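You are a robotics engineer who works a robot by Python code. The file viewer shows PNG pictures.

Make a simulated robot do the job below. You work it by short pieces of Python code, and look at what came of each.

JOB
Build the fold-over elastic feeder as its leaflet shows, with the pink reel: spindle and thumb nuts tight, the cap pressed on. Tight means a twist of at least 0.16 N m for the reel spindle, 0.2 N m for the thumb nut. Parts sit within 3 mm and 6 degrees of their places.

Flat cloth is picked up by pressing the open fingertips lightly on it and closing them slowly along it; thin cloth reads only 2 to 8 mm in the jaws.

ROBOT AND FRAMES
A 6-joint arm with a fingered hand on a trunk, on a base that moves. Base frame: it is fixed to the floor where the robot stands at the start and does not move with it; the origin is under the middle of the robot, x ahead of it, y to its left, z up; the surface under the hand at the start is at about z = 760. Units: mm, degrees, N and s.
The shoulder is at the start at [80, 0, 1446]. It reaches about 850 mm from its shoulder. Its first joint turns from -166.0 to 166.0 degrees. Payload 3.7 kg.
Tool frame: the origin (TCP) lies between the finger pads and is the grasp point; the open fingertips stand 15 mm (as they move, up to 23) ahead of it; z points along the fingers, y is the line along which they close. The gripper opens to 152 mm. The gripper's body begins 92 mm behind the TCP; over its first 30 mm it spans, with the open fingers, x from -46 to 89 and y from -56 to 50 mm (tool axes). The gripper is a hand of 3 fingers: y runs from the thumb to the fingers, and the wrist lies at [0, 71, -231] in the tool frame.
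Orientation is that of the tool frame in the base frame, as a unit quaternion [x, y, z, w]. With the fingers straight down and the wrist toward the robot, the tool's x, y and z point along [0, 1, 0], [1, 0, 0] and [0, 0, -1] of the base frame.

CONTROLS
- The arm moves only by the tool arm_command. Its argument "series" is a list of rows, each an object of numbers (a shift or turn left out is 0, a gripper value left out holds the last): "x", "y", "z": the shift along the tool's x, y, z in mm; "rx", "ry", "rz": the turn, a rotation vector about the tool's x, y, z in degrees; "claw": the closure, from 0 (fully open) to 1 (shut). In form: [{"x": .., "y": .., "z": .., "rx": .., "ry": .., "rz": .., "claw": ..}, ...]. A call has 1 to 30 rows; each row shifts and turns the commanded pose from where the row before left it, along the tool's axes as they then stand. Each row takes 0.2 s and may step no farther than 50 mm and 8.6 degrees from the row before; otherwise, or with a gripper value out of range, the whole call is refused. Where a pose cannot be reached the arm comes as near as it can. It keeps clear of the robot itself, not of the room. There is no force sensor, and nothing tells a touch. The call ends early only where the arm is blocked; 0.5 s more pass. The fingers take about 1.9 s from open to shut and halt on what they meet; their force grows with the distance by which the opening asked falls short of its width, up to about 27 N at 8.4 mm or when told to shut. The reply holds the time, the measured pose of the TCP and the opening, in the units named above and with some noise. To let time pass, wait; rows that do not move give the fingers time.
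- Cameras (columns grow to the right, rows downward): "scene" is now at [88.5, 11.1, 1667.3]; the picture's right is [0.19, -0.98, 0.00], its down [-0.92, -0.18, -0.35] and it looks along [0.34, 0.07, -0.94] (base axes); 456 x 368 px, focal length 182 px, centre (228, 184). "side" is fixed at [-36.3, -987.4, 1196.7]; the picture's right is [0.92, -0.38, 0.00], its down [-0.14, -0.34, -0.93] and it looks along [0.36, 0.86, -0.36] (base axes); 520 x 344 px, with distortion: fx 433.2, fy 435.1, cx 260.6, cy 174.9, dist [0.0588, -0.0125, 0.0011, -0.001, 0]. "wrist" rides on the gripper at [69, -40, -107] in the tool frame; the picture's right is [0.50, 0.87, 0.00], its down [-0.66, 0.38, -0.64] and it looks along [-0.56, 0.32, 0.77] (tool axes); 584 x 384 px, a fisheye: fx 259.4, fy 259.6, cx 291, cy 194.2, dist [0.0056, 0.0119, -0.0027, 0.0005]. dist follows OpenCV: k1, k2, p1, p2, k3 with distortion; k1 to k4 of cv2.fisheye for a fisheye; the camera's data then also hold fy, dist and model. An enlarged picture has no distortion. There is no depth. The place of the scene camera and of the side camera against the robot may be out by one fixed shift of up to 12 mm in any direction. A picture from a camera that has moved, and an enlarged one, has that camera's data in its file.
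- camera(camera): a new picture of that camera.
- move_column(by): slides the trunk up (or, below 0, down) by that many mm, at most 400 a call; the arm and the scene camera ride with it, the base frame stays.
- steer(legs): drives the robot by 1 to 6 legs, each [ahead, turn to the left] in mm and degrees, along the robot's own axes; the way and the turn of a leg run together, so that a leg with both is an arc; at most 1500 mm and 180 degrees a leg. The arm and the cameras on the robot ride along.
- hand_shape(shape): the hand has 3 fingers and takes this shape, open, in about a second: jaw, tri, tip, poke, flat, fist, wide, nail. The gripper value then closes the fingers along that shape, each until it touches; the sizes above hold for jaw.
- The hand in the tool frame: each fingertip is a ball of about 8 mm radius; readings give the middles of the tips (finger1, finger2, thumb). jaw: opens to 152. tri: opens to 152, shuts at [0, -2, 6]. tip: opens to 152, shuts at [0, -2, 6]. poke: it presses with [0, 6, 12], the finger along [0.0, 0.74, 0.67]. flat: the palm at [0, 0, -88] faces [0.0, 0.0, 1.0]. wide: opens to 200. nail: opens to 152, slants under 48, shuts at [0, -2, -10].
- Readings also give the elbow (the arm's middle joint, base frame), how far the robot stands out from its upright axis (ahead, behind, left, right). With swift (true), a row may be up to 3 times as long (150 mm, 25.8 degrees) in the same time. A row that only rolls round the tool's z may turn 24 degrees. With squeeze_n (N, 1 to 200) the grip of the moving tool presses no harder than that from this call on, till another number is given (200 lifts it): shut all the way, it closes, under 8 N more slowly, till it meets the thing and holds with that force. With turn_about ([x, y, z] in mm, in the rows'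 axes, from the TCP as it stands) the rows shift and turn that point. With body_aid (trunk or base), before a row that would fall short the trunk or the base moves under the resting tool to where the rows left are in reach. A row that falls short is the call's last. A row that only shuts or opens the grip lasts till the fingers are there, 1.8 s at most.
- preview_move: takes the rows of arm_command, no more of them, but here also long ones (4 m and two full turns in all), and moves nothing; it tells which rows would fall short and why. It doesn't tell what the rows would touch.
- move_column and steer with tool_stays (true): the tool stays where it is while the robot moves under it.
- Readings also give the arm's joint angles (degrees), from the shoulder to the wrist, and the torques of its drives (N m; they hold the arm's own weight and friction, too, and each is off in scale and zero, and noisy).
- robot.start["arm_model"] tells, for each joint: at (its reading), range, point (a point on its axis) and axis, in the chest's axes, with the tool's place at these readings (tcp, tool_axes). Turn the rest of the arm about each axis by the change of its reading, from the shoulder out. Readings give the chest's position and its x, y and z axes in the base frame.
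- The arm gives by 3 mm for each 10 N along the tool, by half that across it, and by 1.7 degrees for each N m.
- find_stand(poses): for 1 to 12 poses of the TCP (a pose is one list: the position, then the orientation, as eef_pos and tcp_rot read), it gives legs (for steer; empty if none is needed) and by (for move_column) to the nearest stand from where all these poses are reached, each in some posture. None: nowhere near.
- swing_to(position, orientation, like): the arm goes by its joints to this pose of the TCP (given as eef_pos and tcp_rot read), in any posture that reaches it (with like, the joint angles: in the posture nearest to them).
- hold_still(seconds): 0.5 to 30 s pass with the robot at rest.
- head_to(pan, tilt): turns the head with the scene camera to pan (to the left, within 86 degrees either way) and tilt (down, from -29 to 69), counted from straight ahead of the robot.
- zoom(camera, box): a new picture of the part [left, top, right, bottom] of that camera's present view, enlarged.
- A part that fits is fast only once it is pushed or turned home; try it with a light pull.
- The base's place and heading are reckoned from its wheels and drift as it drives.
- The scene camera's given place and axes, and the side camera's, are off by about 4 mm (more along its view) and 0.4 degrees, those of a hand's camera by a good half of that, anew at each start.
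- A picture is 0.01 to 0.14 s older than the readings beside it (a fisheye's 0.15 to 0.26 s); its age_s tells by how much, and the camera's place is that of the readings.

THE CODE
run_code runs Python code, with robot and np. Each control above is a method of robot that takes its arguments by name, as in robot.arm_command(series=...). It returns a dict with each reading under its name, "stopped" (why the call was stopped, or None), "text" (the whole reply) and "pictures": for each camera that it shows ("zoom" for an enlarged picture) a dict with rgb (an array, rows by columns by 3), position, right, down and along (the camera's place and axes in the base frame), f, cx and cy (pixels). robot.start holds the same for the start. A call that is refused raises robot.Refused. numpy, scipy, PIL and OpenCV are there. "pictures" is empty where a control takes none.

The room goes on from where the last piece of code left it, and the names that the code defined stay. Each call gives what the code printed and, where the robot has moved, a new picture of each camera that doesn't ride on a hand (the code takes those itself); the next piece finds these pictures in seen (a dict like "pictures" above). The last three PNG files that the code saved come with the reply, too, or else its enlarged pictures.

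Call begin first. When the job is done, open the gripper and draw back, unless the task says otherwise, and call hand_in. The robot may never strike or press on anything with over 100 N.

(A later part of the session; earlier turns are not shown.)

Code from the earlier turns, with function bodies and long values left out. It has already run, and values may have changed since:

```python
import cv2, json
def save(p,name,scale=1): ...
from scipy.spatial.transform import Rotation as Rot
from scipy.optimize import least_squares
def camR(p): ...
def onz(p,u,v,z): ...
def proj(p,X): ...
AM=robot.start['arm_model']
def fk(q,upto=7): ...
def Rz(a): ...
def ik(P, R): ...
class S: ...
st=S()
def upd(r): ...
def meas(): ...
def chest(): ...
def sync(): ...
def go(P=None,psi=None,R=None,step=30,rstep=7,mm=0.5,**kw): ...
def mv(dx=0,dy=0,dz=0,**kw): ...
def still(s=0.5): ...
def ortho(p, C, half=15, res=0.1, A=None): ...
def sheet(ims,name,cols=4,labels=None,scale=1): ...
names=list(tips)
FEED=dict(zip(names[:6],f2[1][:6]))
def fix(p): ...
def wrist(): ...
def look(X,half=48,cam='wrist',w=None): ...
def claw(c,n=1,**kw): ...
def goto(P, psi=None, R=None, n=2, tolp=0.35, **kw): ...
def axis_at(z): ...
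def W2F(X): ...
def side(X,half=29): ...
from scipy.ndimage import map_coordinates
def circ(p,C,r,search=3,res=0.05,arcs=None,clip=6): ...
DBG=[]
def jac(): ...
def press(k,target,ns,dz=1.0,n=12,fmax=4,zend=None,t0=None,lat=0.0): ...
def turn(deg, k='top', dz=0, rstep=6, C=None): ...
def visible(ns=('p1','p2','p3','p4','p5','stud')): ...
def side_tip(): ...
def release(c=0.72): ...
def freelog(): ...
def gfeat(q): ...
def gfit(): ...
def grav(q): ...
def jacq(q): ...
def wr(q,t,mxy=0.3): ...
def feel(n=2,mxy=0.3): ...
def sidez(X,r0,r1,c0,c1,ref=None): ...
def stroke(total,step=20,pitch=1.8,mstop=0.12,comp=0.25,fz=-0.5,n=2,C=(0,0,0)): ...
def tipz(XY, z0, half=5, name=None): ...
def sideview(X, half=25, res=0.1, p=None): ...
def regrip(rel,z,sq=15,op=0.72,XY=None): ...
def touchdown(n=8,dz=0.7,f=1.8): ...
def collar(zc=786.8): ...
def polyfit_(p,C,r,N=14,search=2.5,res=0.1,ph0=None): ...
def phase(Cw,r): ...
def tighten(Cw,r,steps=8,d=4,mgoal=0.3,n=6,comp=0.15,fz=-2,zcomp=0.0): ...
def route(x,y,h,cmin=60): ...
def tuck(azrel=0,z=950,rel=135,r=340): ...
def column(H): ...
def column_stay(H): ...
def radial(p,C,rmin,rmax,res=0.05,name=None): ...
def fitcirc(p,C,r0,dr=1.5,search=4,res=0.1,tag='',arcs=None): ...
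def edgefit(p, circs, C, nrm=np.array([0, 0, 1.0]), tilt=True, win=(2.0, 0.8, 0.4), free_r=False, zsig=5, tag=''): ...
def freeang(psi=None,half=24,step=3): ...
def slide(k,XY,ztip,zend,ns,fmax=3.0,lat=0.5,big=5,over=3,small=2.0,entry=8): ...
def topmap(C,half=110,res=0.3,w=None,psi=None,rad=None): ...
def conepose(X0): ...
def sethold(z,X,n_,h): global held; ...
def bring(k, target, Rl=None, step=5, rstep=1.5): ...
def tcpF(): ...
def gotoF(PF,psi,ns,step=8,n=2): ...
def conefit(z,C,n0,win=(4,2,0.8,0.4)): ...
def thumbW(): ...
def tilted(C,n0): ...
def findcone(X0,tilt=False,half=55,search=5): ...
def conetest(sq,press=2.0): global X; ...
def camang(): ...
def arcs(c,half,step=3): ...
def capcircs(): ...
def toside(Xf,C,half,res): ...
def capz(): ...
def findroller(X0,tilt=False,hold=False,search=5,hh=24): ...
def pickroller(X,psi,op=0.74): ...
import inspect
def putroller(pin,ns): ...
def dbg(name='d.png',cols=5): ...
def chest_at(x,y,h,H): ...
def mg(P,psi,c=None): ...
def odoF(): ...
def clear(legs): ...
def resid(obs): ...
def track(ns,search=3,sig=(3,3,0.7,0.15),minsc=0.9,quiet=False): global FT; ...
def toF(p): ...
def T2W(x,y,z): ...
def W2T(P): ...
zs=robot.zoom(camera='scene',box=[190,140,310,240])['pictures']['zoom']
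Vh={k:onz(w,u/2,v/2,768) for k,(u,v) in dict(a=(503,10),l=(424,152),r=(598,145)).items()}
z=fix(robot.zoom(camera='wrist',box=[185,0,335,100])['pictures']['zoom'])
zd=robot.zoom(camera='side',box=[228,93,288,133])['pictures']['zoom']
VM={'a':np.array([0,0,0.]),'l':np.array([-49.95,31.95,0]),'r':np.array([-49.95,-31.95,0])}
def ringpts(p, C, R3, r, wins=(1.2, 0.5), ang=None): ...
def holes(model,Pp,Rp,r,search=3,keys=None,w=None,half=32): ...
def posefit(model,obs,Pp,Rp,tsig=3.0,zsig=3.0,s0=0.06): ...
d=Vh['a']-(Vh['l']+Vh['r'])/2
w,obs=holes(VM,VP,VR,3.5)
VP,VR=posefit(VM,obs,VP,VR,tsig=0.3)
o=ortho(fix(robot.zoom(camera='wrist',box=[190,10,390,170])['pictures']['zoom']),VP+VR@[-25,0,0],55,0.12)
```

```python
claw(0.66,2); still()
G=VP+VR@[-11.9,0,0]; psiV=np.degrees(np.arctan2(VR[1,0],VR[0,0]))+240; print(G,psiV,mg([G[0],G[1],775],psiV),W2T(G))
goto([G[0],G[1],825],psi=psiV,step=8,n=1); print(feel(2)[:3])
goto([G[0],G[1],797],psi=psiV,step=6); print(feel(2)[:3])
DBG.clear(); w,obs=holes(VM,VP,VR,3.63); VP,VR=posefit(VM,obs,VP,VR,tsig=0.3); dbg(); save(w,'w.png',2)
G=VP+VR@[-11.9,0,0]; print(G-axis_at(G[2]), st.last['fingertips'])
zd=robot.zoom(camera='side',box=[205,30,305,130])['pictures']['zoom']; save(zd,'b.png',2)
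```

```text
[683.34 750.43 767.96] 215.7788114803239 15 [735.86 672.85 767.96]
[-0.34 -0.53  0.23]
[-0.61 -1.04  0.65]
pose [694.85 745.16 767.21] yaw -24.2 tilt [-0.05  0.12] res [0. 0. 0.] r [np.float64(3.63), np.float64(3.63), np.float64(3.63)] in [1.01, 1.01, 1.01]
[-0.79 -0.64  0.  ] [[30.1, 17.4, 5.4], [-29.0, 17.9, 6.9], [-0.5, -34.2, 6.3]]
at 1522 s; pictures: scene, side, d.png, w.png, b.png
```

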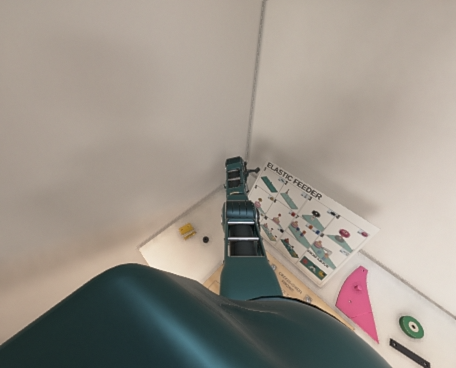

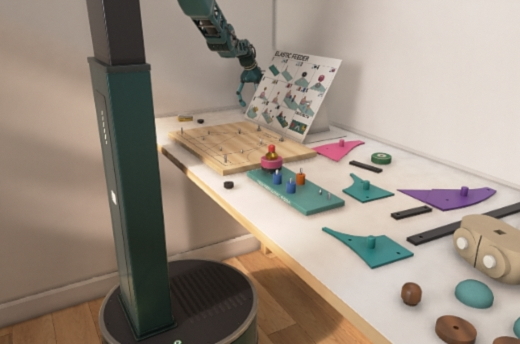

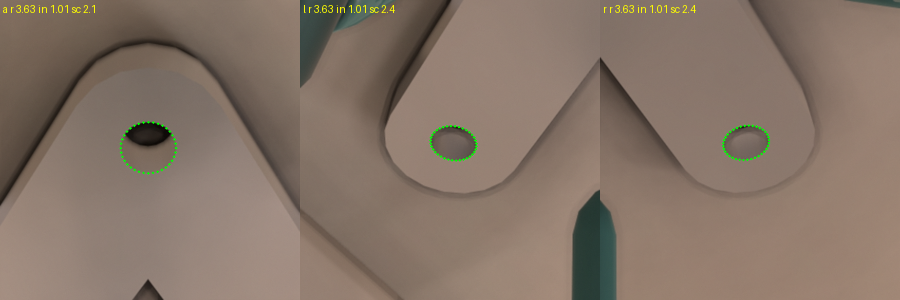

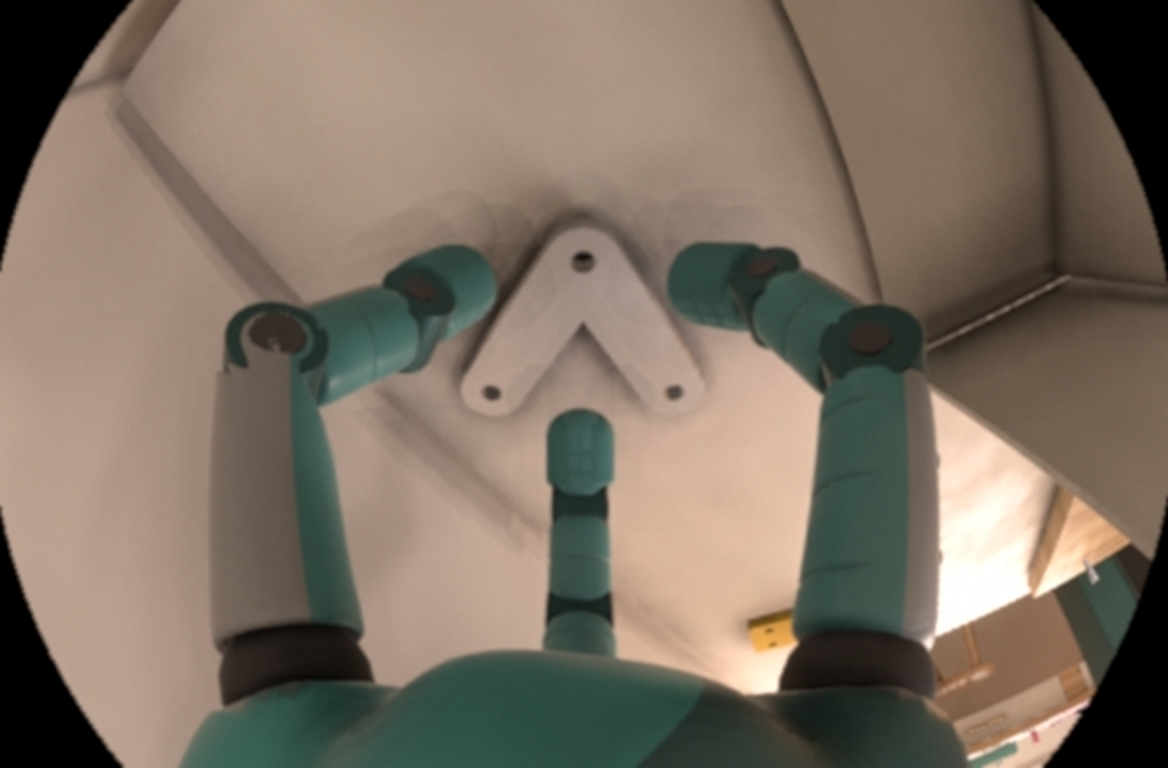

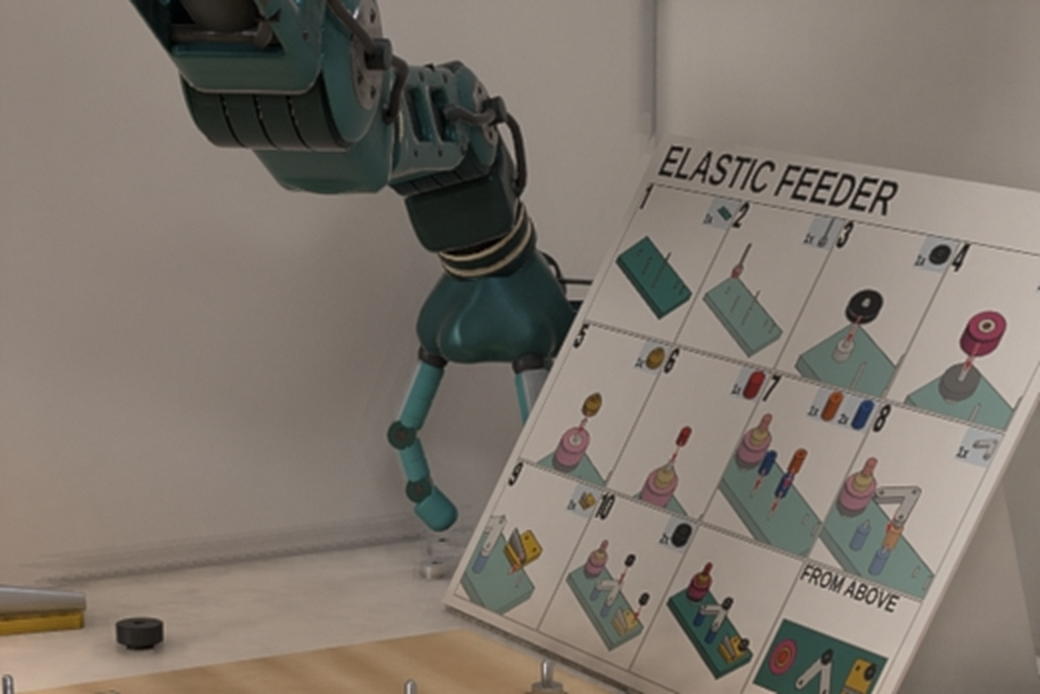

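```python
e=G-axis_at(G[2]); mv(e[0]*0.7,e[1]*0.7,781-meas()[0][2],step=4); print(feel(2)[:3])
claw(0.725,2); still()
DBG.clear(); w,obs=holes(VM,VP,VR,3.63); VP,VR=posefit(VM,obs,VP,VR,tsig=0.3); G=VP+VR@[-11.9,0,0]; print(G-axis_at(G[2]), meas()[0])
ok=touchdown(n=12,dz=0.7,f=2.0); print(ok)
DBG.clear(); w,obs=holes(VM,VP,VR,3.63); VP,VR=posefit(VM,obs,VP,VR,tsig=0.3); G=VP+VR@[-11.9,0,0]; print(G-axis_at(G[2]), meas()[0],st.last['fingertips'])
save(w,'w.png',2); DBG.clear()
```

```text
[-0.97 -1.36  0.59]
pose [694.66 744.19 766.59] yaw -24.3 tilt [-0.06  0.08] res [0. 0. 0.] r [np.float64(3.63), np.float64(3.63), np.float64(3.63)] in [0.93, 1.0, 1.01]
[ 0.07 -1.41  0.  ] [683.8 750.6 781.1]
z 779.5 Fz 0.2 41.2
z 777.8 Fz 0.1 41.2
z 778.8 Fz -0.2 41.2
z 778.8 Fz -0.2 41.2
z 776.4 Fz -0.5 41.2
z 776.3 Fz 0.0 41.2
z 775.3 Fz -0.2 41.2
z 775.3 Fz -0.0 41.2
z 775.1 Fz -2.8 42.0
True
pose [695.48 744.49 767.99] yaw -24.4 tilt [-0.06  0.1 ] res [0. 0. 0.] r [np.float64(3.69), np.float64(3.69), np.float64(3.7)] in [0.97, 1.0, 1.0]
[ 0.87 -1.06  0.  ] [683.8 750.5 775.1] [[24.8, 13.9, 5.6], [-24.9, 14.4, 6.4], [0.0, -29.4, 5.4]]
at 1540 s; pictures: scene, side, w.png
```

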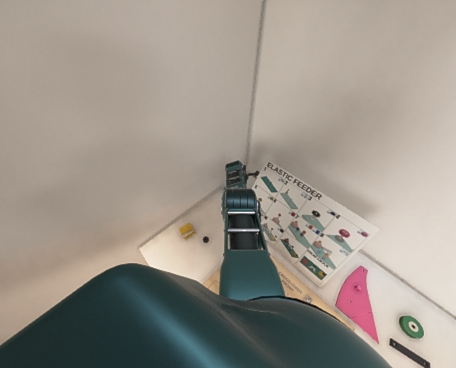

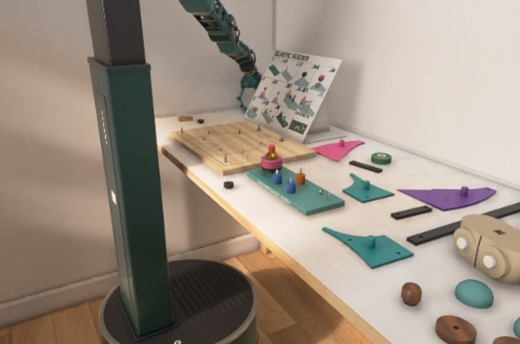

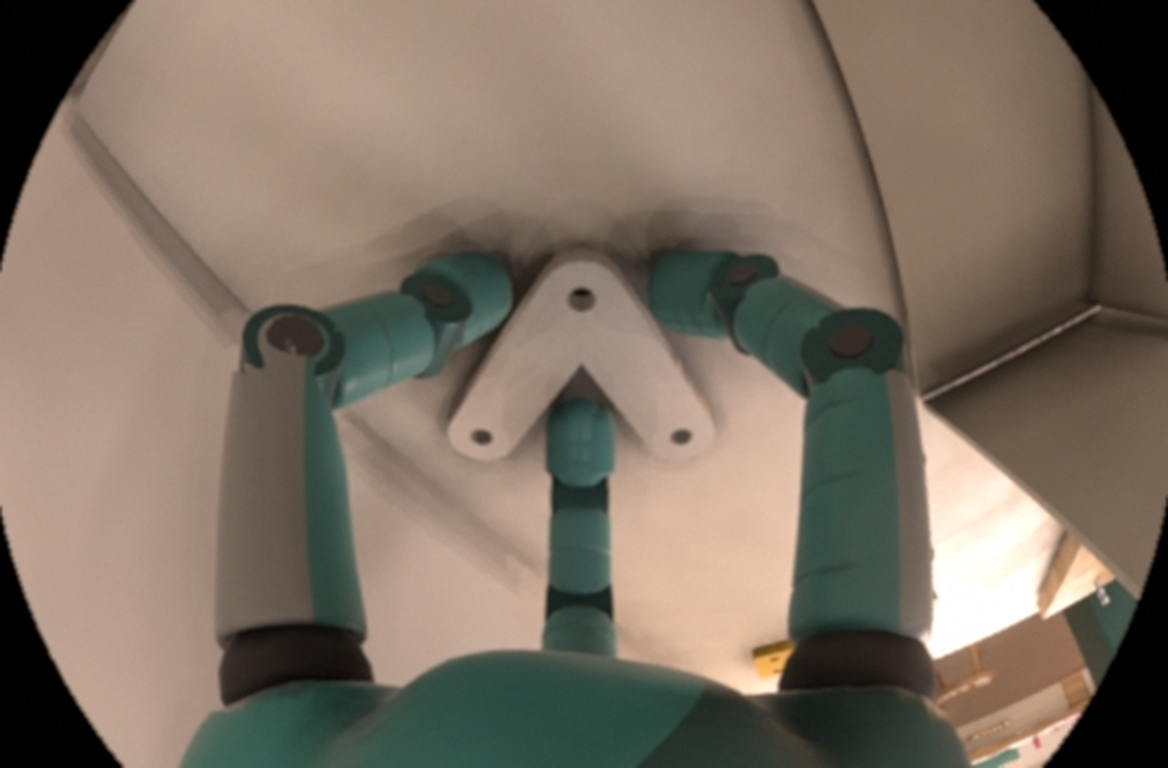

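```python
def camfit(model,r,Pp,Rp,search=3,tsig=4,keys=None):
    w,obs=holes(model,Pp,Rp,r,search=search,keys=keys); obs=[o for o in obs if o[4]>0.5]; P,R=posefit(model,obs,Pp,Rp,tsig=tsig)
    Rc=camR(w); return w,P,R,(Rc.T@(P-w['position']),Rc.T@R)
def inW(hc,w=None):
    w=w or wrist(); Rc=camR(w); return w['position']+Rc@hc[0],Rc@hc[1]
def intool(hc,model):
    w=wrist(); P,R=meas(); Pp,Rp=inW(hc,w); c=np.array([70,-38.9,-108.6])
    return {k:np.round(R.T@(Pp+Rp@v-w['position'])+c,2) for k,v in model.items()}
mv(dz=-0.5); print(feel(2)[:3])
r=claw(1,2,squeeze_n=4); print(r['opening']); r=claw(1,2,squeeze_n=7); print(r['opening'],r['fingertips'],feel(2)[:3])
DBG.clear(); w,VP,VR,hc=camfit(VM,3.63,VP,VR); print(intool(hc,VM))
mv(dz=7,step=3); still()
for i in range(3):
    w,VP,VR,hc=camfit(VM,3.63,*inW(hc)); print(st.last['time_s'],intool(hc,VM),st.last['opening']); still(2)
print(feel(4))
save(w,'w.png',2); DBG[:]=DBG[-3:]; dbg()
```

```text
[-0.51 -0.6  -2.82]
30.5
31.1 [[20.5, 11.2, 5.8], [-17.1, 10.3, 5.7], [-0.4, -22.9, 6.1]] [-0.28 -0.27 -2.78]
pose [695.06 745.18 768.03] yaw -25.1 tilt [-0.06  0.11] res [0. 0. 0.] r [np.float64(3.65), np.float64(3.65), np.float64(3.65)] in [1.0, 1.01, 1.01]
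{'a': array([11.17, -5.2 ,  5.67]), 'l': array([-48.01,  -8.88,   5.75]), 'r': array([-16.98,  46.99,   5.8 ])}
pose [698.29 742.79 774.55] yaw -22.3 tilt [1.84 6.  ] res [0. 0. 0.] r [np.float64(3.51), np.float64(3.52), np.float64(3.61)] in [0.94, 0.99, 0.54]
1546.7 {'a': array([14.25, -7.77,  2.47]), 'l': array([-44.92,  -8.28,   6.29]), 'r': array([-11.3 ,  45.66,  -0.29])} 29.1
pose [699.31 742.54 774.75] yaw -22.3 tilt [1.85 6.  ] res [0.] r [np.float64(3.44)] in [0.75]
1548.7 {'a': array([14.95, -8.51,  2.47]), 'l': array([-44.22,  -9.04,   6.29]), 'r': array([-10.61,  44.91,  -0.3 ])} 27.7
pose [699.61 742.49 774.96] yaw -22.3 tilt [1.86 6.  ] res [0.] r [np.float64(3.44)] in [0.79]
1550.7 {'a': array([15.13, -8.64,  2.46]), 'l': array([-44.05,  -9.15,   6.26]), 'r': array([-10.42,  44.8 ,  -0.33])} 27.7
[ 0.12 -0.27 -0.53  0.03  0.02  0.01]
at 1555 s; pictures: scene, side, w.png, d.png
```

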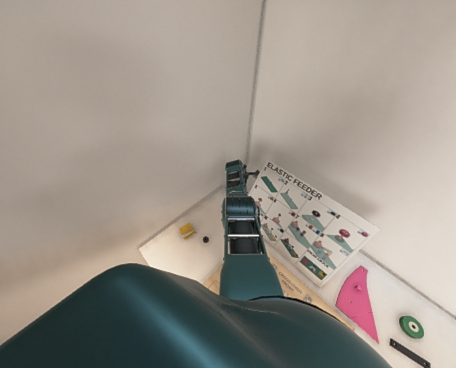

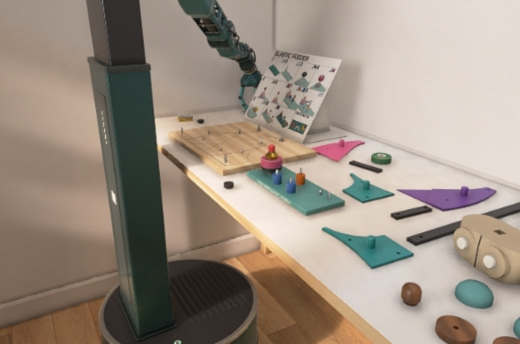

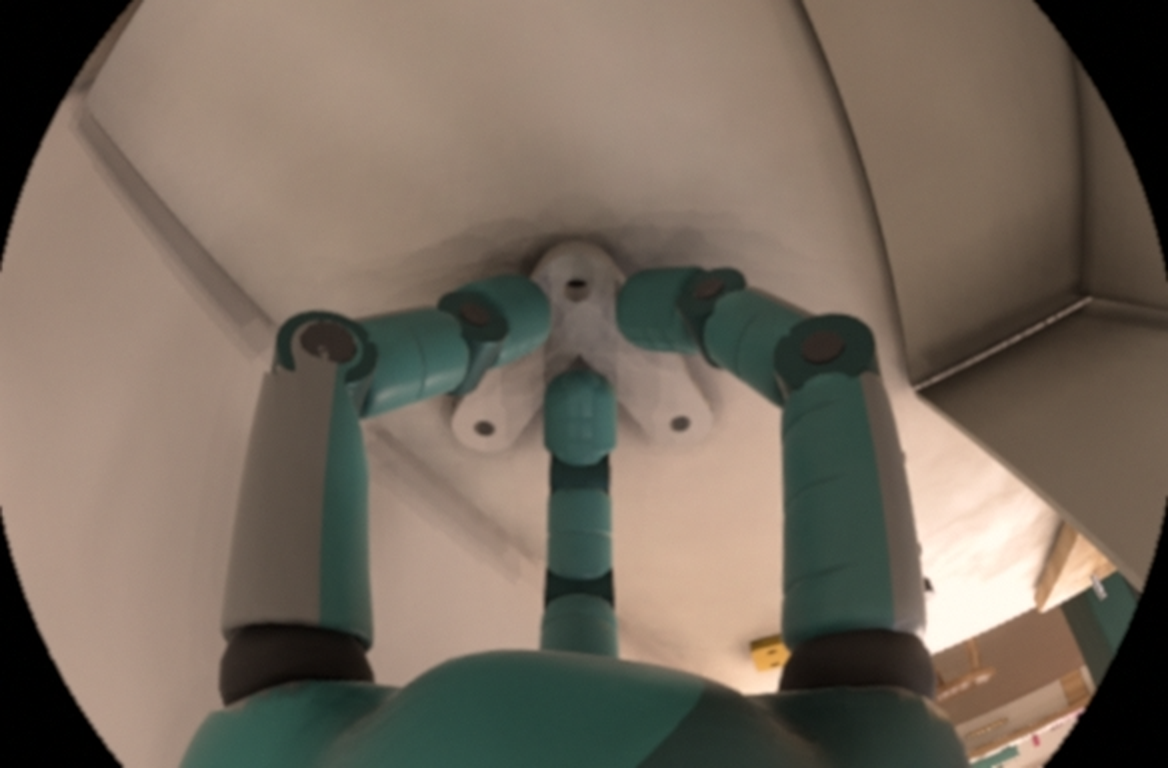

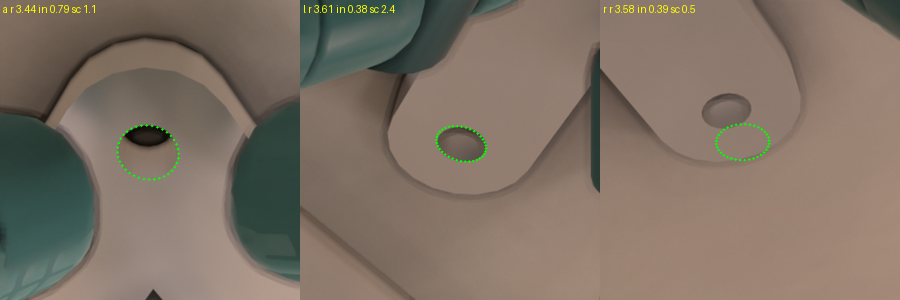

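```python
DBG.clear(); VP=np.array([695.06,745.18,768.0]); VR=Rz(-25.1)
w,VP,VR,hc=camfit(VM,3.63,VP,VR); print(intool(hc,VM),meas()[0],st.last['fingertips']); dbg()
z=fix(robot.zoom(camera='wrist',box=[210,100,370,260])['pictures']['zoom']); save(z,'a.png',2)
```

```text
pose [695.32 744.51 766.45] yaw -22.5 tilt [-0.15  0.13] res [0. 0. 0.] r [np.float64(3.6), np.float64(3.59), np.float64(3.6)] in [0.97, 0.99, 1.01]
{'a': array([10.95, -6.39, 10.95]), 'l': array([-48.33,  -7.29,  10.99]), 'r': array([-14.72,  47.05,  11.3 ])} [682.7 749.1 781.3] [[17.3, 10.3, 4.1], [-15.0, 9.2, 4.4], [0.2, -17.3, 4.3]]
at 1555 s; pictures: d.png, a.png
```

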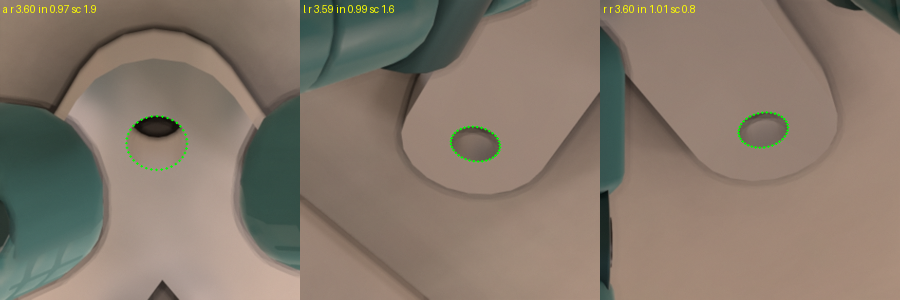

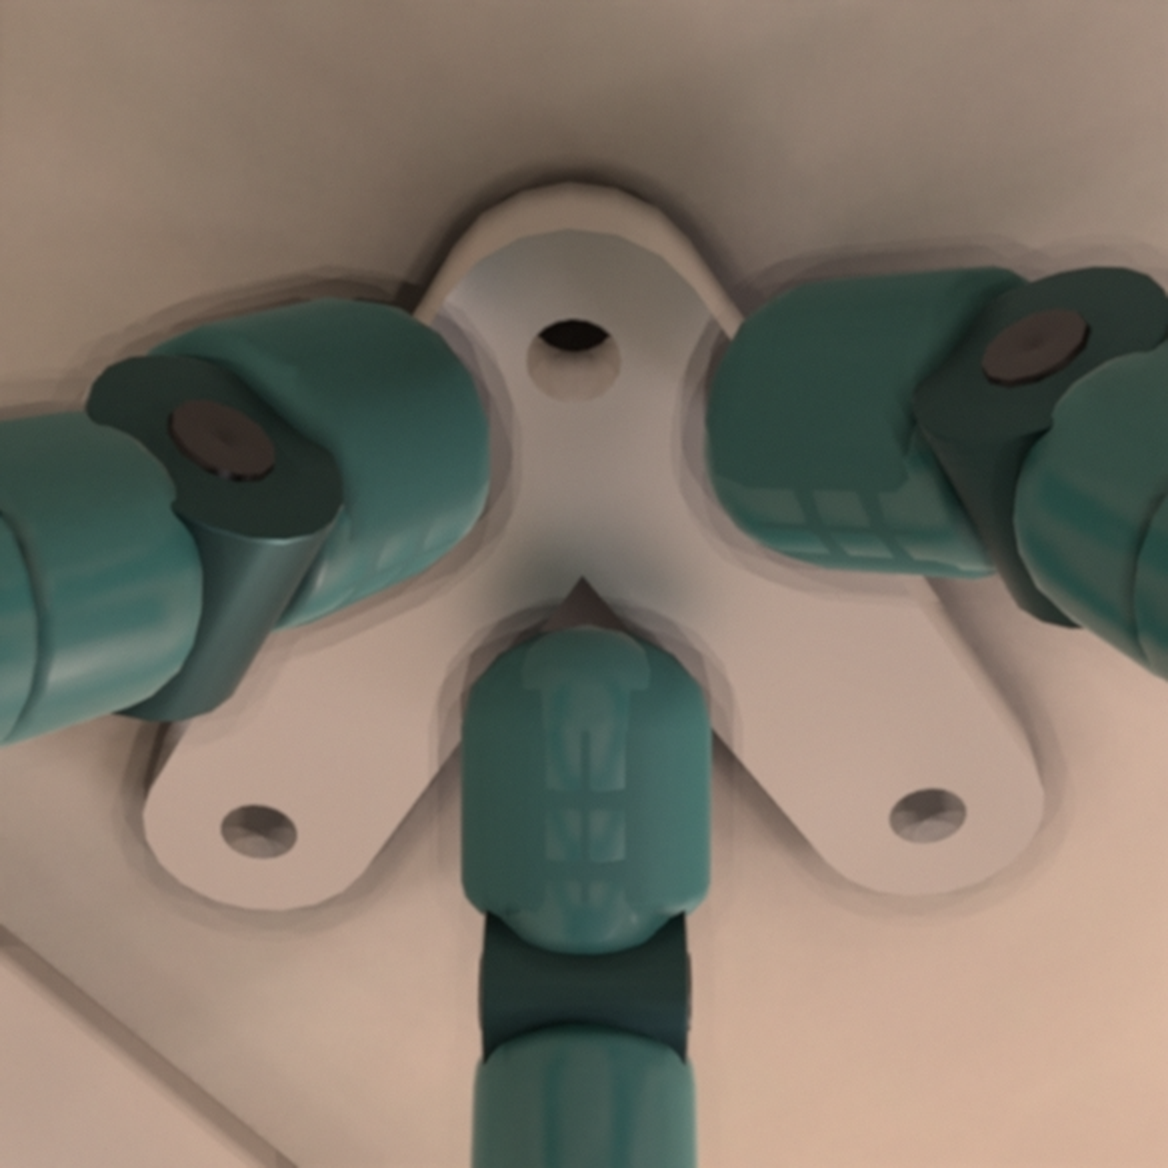

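```python
release(0.68); sync()
G=VP+VR@[-11.9,0,0]; psiV=np.degrees(np.arctan2(VR[1,0],VR[0,0]))+240-1
goto([G[0],G[1],779],psi=psiV,step=4); claw(0.725,2)
print(touchdown(n=10,dz=0.7,f=1.5)); mv(dz=0.5)
r=claw(1,2,squeeze_n=3); print(r['opening'],feel(2)[:3])
T0=W2T(st.P); print(T0)
go(T2W(T0[0]-25,T0[1]+3,T0[2]),step=4); print(feel(2)[:3],st.last['opening'],meas()[0])
w=wrist(); save(w,'w.png',2)
```

```text
z 779.0 Fz -0.1 42.3
z 779.2 Fz 0.3 42.3
z 777.4 Fz 0.1 42.3
z 776.8 Fz 0.1 42.3
z 776.7 Fz -0.4 42.3
z 776.7 Fz -0.4 42.3
Traceback (most recent call last):
  File "code7", line 56, in mv
    def mv(dx=0,dy=0,dz=0,**kw): return go(st.P+[dx,dy,dz],**kw)
                                        ~~^^^^^^^^^^^^^^^^^^^^^^
  File "code7", line 55, in go
    return run(plan(P,R,st.P,st.R,step,rstep,dy),mm,**kw)
  File "code22", line 5, in run
    check(path,mm)
    ~~~~~^^^^^^^^^
  File "code7", line 37, in check
    if q is None or margin(q)<mm: raise RuntimeError(f'unreachable {P} yaw {yaw_of(R):.0f} q {q}')
                                  ^^^^^^^^^^^^^^^^^^^^^^^^^^^^^^^^^^^^^^^^^^^^^^^^^^^^^^^^^^^^^^^^
RuntimeError: unreachable [684.33 749.07 774.1 ] yaw -144 q None
at 1570 s; pictures: scene, side
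```

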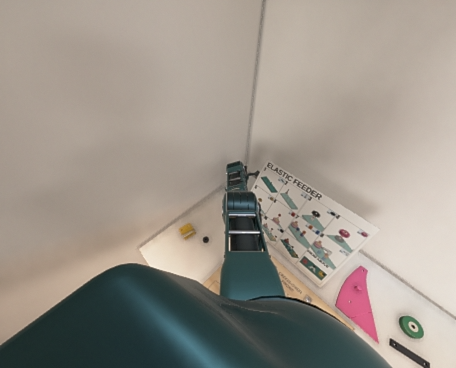

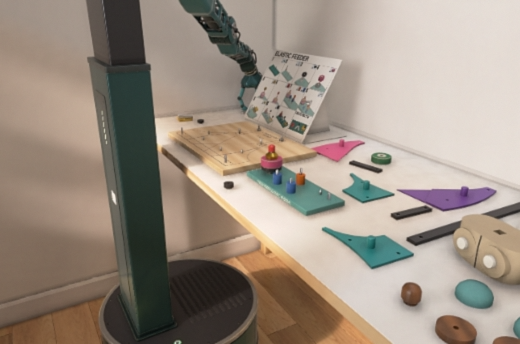

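```python
print(st.last['joint angles'],chest()[0])
sync(); mv(dz=20,step=5); column_stay(1235); print(st.last['joint angles'],chest()[0],meas()[0])
DBG.clear(); w,VP,VR,hc=camfit(VM,3.63,VP,VR,tsig=0.3)
G=VP+VR@[-11.9,0,0]; psiV=np.degrees(np.arctan2(VR[1,0],VR[0,0]))+240-1.5; print(mg([G[0],G[1],772],psiV))
claw(0.69,2); goto([G[0],G[1],779],psi=psiV,step=4); claw(0.725,2)
print(touchdown(n=10,dz=0.7,f=1.5)); mv(dz=0.5)
r=claw(1,2,squeeze_n=3); print(r['opening'],feel(2)[:3])
T0=W2T(st.P); print(T0)
go(T2W(T0[0]-25,T0[1]+3,T0[2]),step=4); print(feel(2)[:3],st.last['opening'],meas()[0])
w=wrist(); save(w,'w.png',2)
```

```text
[-45.6, 55.6, 0.0, 18.8, -17.7, -36.9, -153.1] [ 222.4  261.  1274.5]
[-45.7, 49.2, 0.0, 45.5, -12.7, -56.4, -160.2] [ 222.2  261.4 1235.5] [685.3 749.3 794.6]
pose [694.63 744.61 767.45] yaw -22.4 tilt [-0.1   0.19] res [0. 0. 0.] r [np.float64(3.68), np.float64(3.68), np.float64(3.69)] in [1.0, 1.0, 1.0]
14
z 777.0 Fz 0.0 41.7
z 777.0 Fz -0.1 41.7
z 776.6 Fz 0.6 41.7
z 776.6 Fz -0.1 41.7
z 776.7 Fz -0.2 42.4
z 776.7 Fz -0.1 42.4
z 776.6 Fz -2.4 42.8
True
32.5 [-0.56 -0.61 -2.61]
[735.99 671.55 774.6 ]
Traceback (most recent call last):
  File "code38", line 3, in feel
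    still(); t=tq(n); return wr(st.last['joint angles'],t,mxy)
                             ~~^^^^^^^^^^^^^^^^^^^^^^^^^^^^^^^
  File "code37", line 29, in wr
    J=jacq(np.array(q)); pri=np.array([50,50,50,mxy,mxy,2.0]); A=np.vstack([J/NOISE[:,None],np.diag(1/pri)])
  File "code37", line 24, in jacq
    cp,cR=chest(); P=fk(q)[:3,3]; J=[]
                     ~~^^^
  File "code5", line 13, in fk
    return T@T0 if upto==7 else T
           ~^~~
ValueError: matmul: Input operand 1 has a mismatch in its core dimension 0, with gufunc signature (n?,k),(k,m?)->(n?,m?) (size 3 is different from 4)
at 1594 s; pictures: scene, side, 3318_zoom.png, 3319_zoom.png, 3320_zoom.png
```

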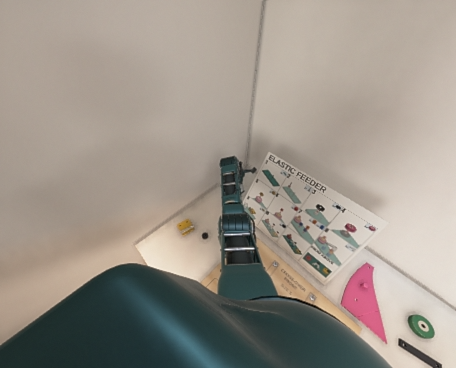

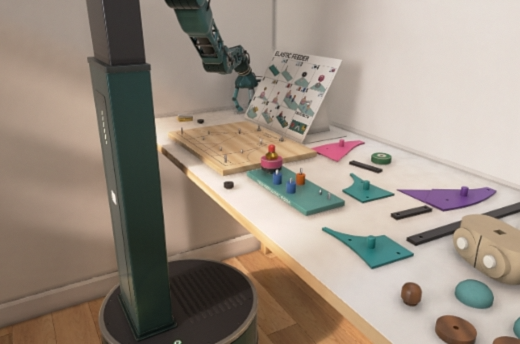

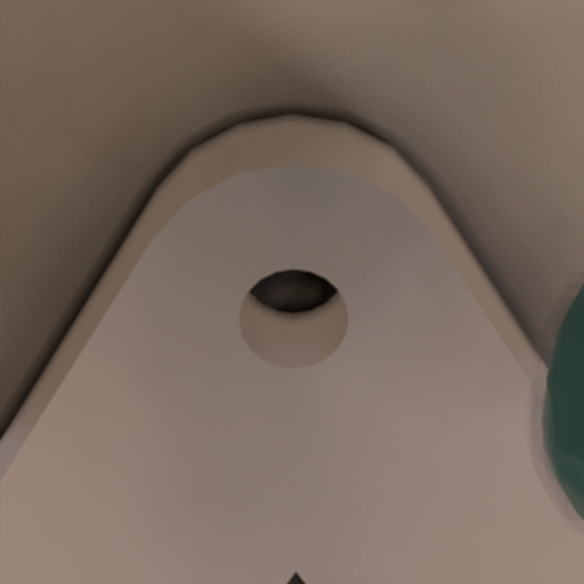

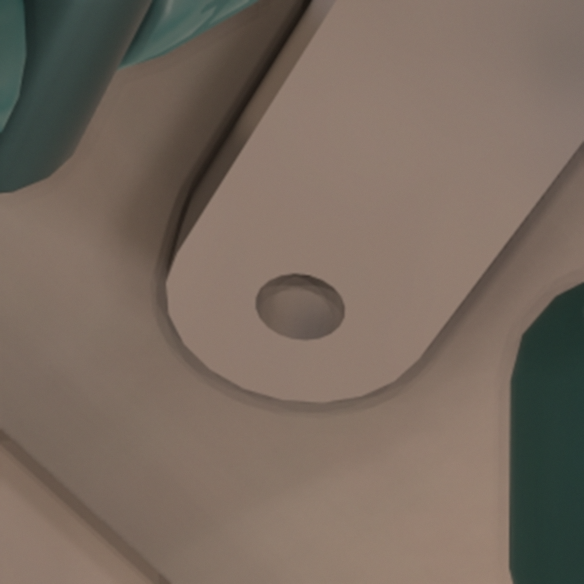

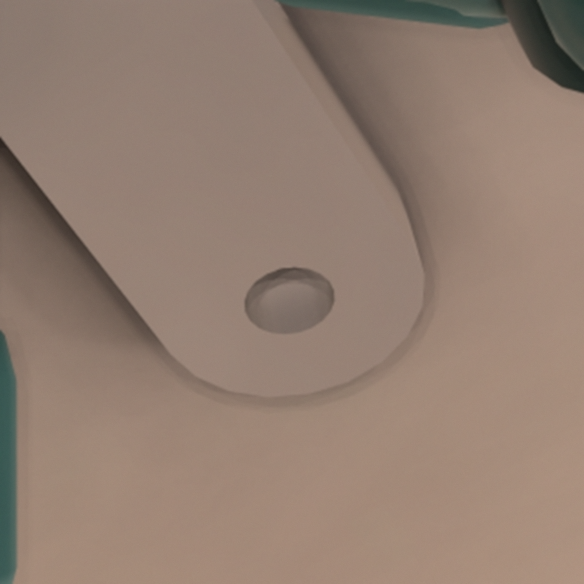

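```python
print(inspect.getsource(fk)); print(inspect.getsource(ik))
am=robot.start['arm_model']; print({k:(v if k!='joints' else '...') for k,v in am.items()} if isinstance(am,dict) else am)
import types, builtins
used=set()
for k,f in list(globals().items()):
    if isinstance(f,types.FunctionType) and f.__globals__ is globals():
        def names(co):
            s=set(co.co_names)
            for c in co.co_consts:
                if isinstance(c,types.CodeType): s|=names(c)
            return s
        used|={n for n in names(f.__code__) if n in globals() and not isinstance(globals()[n],(types.FunctionType,types.ModuleType))}
print(sorted(used))
import linecache
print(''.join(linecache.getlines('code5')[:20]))
```

```text
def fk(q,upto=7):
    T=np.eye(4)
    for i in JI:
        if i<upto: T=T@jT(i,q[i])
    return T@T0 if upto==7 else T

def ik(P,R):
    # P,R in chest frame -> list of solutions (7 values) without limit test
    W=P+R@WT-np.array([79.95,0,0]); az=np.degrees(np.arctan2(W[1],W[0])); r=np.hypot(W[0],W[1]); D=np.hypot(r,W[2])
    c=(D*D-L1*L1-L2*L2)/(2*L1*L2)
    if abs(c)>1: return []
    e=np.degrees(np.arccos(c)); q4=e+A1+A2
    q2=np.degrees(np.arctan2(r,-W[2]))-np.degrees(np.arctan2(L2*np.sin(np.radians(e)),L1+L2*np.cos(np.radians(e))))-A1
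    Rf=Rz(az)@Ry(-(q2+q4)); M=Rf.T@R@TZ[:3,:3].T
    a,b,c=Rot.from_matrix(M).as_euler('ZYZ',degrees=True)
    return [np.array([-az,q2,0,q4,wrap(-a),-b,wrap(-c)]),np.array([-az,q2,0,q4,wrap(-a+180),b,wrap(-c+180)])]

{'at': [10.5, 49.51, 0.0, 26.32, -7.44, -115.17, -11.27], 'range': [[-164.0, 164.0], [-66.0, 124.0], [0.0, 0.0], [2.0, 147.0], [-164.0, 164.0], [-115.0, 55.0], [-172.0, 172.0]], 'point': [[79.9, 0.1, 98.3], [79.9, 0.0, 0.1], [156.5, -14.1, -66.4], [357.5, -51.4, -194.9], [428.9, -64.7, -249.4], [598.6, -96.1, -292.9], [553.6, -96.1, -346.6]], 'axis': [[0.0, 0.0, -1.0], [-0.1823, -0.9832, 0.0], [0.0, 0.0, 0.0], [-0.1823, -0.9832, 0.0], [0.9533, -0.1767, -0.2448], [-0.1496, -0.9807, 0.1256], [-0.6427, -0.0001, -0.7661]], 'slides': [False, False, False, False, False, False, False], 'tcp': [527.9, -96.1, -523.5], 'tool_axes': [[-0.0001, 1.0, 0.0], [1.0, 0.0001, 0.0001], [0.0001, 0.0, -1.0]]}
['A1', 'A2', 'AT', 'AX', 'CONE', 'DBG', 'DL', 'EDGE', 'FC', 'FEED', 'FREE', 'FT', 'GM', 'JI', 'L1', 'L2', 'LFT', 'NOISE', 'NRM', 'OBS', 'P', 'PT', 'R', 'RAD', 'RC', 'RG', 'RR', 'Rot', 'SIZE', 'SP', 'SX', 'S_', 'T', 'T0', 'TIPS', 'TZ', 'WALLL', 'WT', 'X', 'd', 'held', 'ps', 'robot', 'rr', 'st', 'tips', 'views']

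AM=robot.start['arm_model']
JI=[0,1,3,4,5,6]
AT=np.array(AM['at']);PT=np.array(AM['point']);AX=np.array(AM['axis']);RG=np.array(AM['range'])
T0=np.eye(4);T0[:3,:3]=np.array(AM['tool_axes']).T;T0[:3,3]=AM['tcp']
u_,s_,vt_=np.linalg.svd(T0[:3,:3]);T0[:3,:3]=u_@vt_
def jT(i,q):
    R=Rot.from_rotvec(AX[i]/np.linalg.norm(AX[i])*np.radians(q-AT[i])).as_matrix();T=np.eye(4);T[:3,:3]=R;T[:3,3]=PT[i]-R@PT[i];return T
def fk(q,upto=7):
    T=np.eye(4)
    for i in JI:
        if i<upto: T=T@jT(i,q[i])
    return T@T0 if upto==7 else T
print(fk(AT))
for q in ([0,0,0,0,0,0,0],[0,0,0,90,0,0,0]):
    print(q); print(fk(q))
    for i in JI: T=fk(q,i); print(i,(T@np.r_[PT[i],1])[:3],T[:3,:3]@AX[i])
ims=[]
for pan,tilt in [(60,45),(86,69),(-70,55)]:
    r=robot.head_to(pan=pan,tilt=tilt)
at 1594 s; pictures: none, as the robot has not moved
```

```python
T0=np.eye(4);T0[:3,:3]=np.array(AM['tool_axes']).T;T0[:3,3]=AM['tcp']
u_,s_,vt_=np.linalg.svd(T0[:3,:3]);T0[:3,:3]=u_@vt_
print(feel(2)[:3],st.last['opening'],meas()[0],W2T(st.P))
DBG.clear(); w,VP,VR,hc=camfit(VM,3.63,*( (lambda P,R:(np.r_[P[:2],767.5],R))(meas()[0]+VR@[11.5,0,0],VR)),tsig=0.5); print(intool(hc,VM)); save(w,'w.png',2)
```

```text
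[-0.87 -0.04 -2.26] 30.8 [659. 750. 776.] [710.99 674.55 774.28]
pose [666.81 744.64 767.6 ] yaw -25.9 tilt [-0.04  0.02] res [0. 0. 0.] r [np.float64(3.65), np.float64(3.66), np.float64(3.66)] in [0.92, 1.01, 1.0]
{'a': array([ 9.71, -3.81,  5.69]), 'l': array([-49.43,  -8.22,   5.45]), 'r': array([-19.08,  48.02,   5.83])}
at 1595 s; pictures: scene, side, w.png
```

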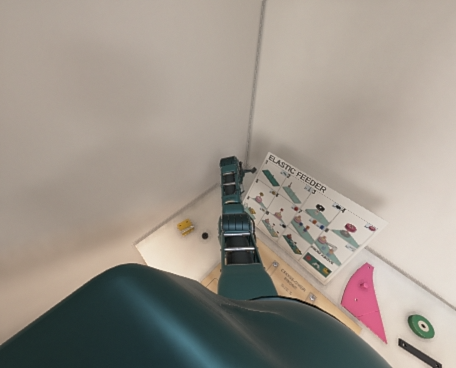

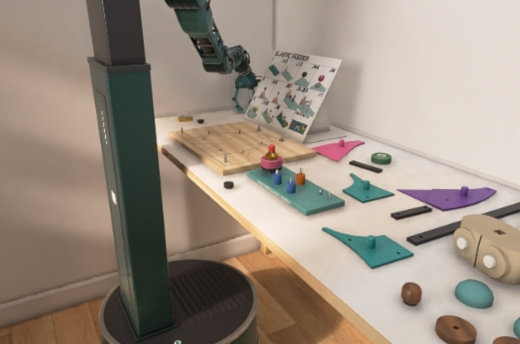

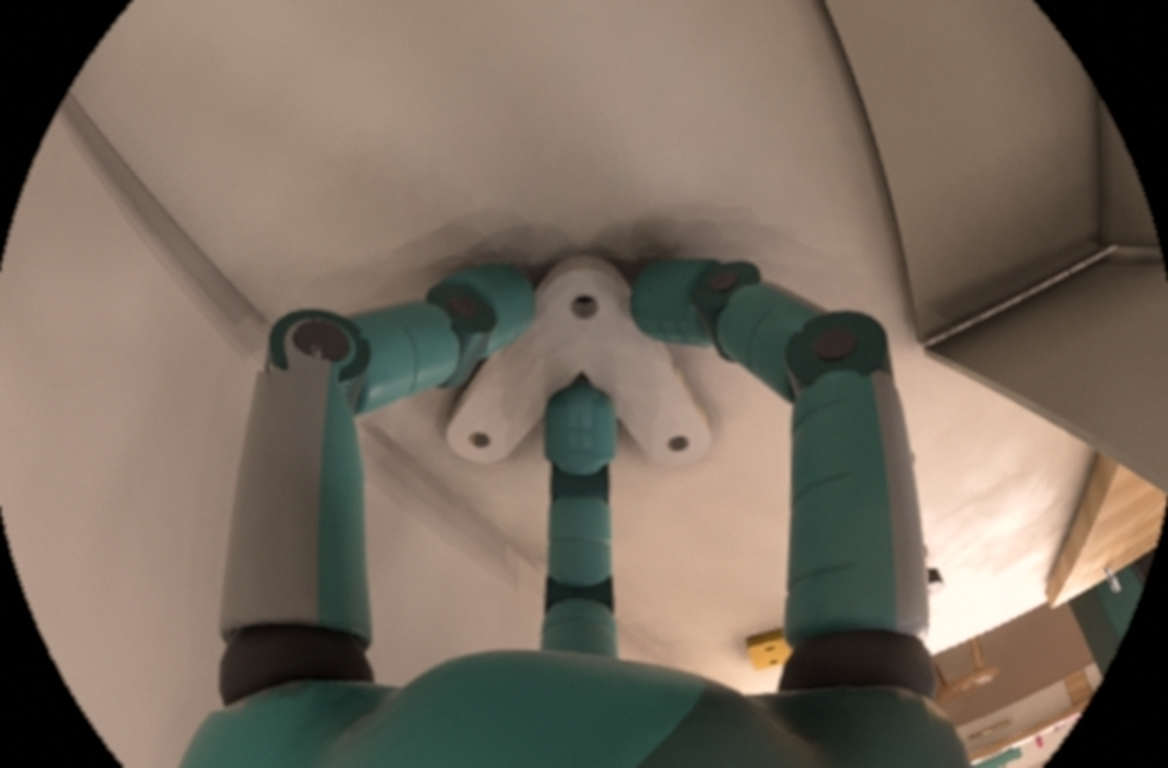

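```python
for xx in (675,640,605):
    go(T2W(xx,677,st.P[2]),step=6); print(feel(2)[:3],st.last['opening'],meas()[0],st.last['elbow'])
go(T2W(572,630,st.P[2]),step=6); print(feel(2)[:3],st.last['opening'],meas()[0],st.last['elbow'])
DBG.clear(); w,VP,VR,hc=camfit(VM,3.63,*inW(hc),tsig=0.5); print(intool(hc,VM)); save(w,'w.png',2)
zd=robot.zoom(camera='side',box=[195,80,265,140])['pictures']['zoom']; save(zd,'b.png',2)
```

```text
[-1.27 -0.62 -2.03] 30.5 [621.4 747.8 775.3] [427.2, 480.8, 995.8]
[-2.68 -2.61 -3.87] 30.3 [587.1 743.1 775.8] [409.3, 470.8, 976.7]
[-1.05 -0.63 -4.31] 30.7 [551.7 740.1 775.7] [389.5, 461.9, 961.4]
[-0.44 -1.31 -2.64] 30.9 [524.  688.9 776.9] [365.1, 416.0, 932.8]
pose [532.34 683.8  767.79] yaw -26.5 tilt [-0.04  0.11] res [0. 0. 0.] r [np.float64(3.65), np.float64(3.63), np.float64(3.65)] in [1.01, 1.01, 1.0]
{'a': array([ 9.68, -3.55,  5.85]), 'l': array([-49.4 ,  -8.64,   5.78]), 'r': array([-19.71,  47.94,   6.08])}
at 1607 s; pictures: scene, side, w.png, b.png
```

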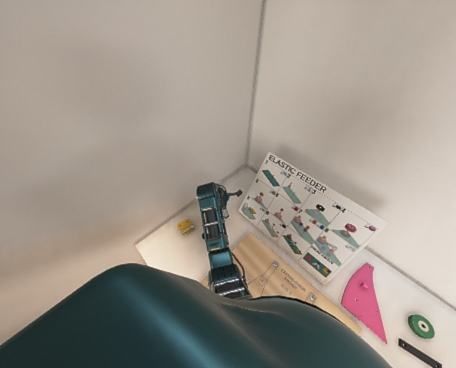

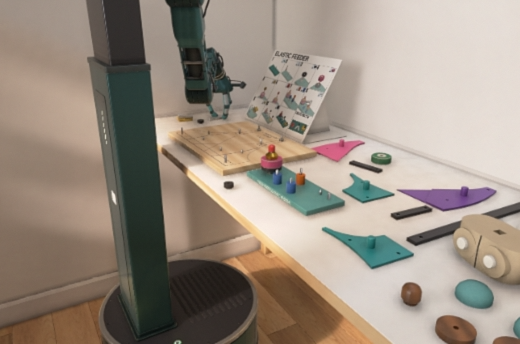

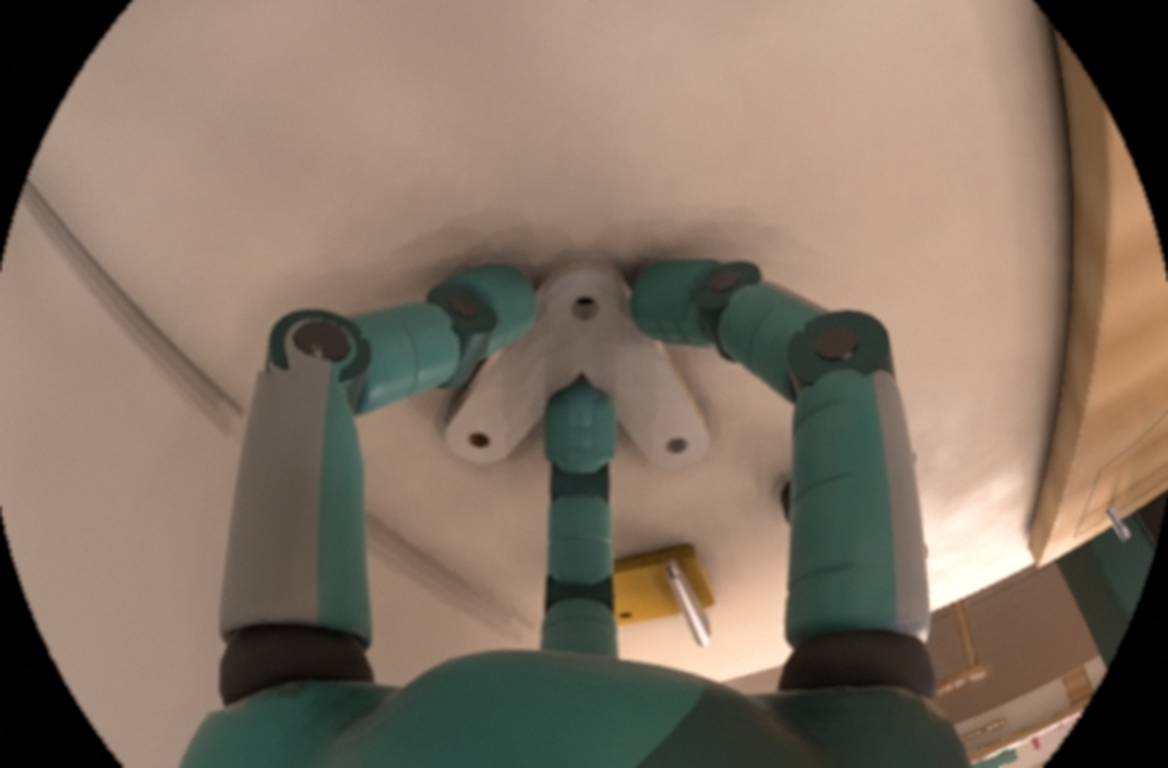

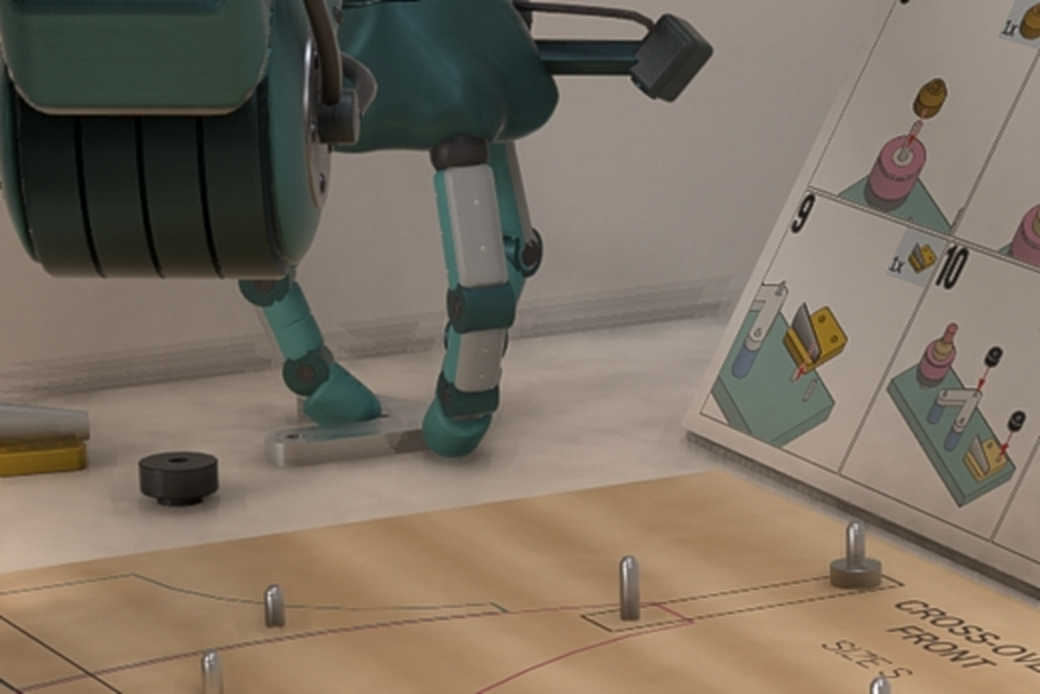

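```python
release(0.68); sync(); mv(dz=45,step=8); column(1330); go(T2W(560,590,860),psi=215,step=12); still()
ims=[]
def sideshot(half=22,up=12):
    P=W2F(meas()[0]); return side(P+[0,0,up],half=half)['rgb']
for sh,cs in (('tri',(0.77,)),('nail',(0.69,0.77,0.86))):
    if sh!='tri': upd(robot.hand_shape(shape=sh))
    for c in cs:
        r=claw(c,2,squeeze_n=5); still(); print(sh,c,st.last['opening'],st.last['fingertips']); ims.append(sideshot(29))
sheet(ims,'a.png',cols=2,scale=1.6); save(wrist(),'w.png',1.5)
```

```text
tri 0.77 35.7 [[22.2, 13.2, 6.5], [-21.4, 12.9, 5.6], [-0.5, -26.3, 6.2]]
nail 0.69 48.1 [[27.9, 16.0, -9.8], [-28.3, 15.3, -9.4], [0.4, -32.0, -10.5]]
nail 0.77 34.3 [[21.4, 12.9, -10.3], [-21.2, 13.5, -9.9], [0.2, -26.3, -10.4]]
nail 0.86 20.8 [[16.0, 8.7, -10.4], [-15.3, 9.2, -9.5], [-0.1, -18.7, -9.7]]
at 1625 s; pictures: scene, side, a.png, w.png
```

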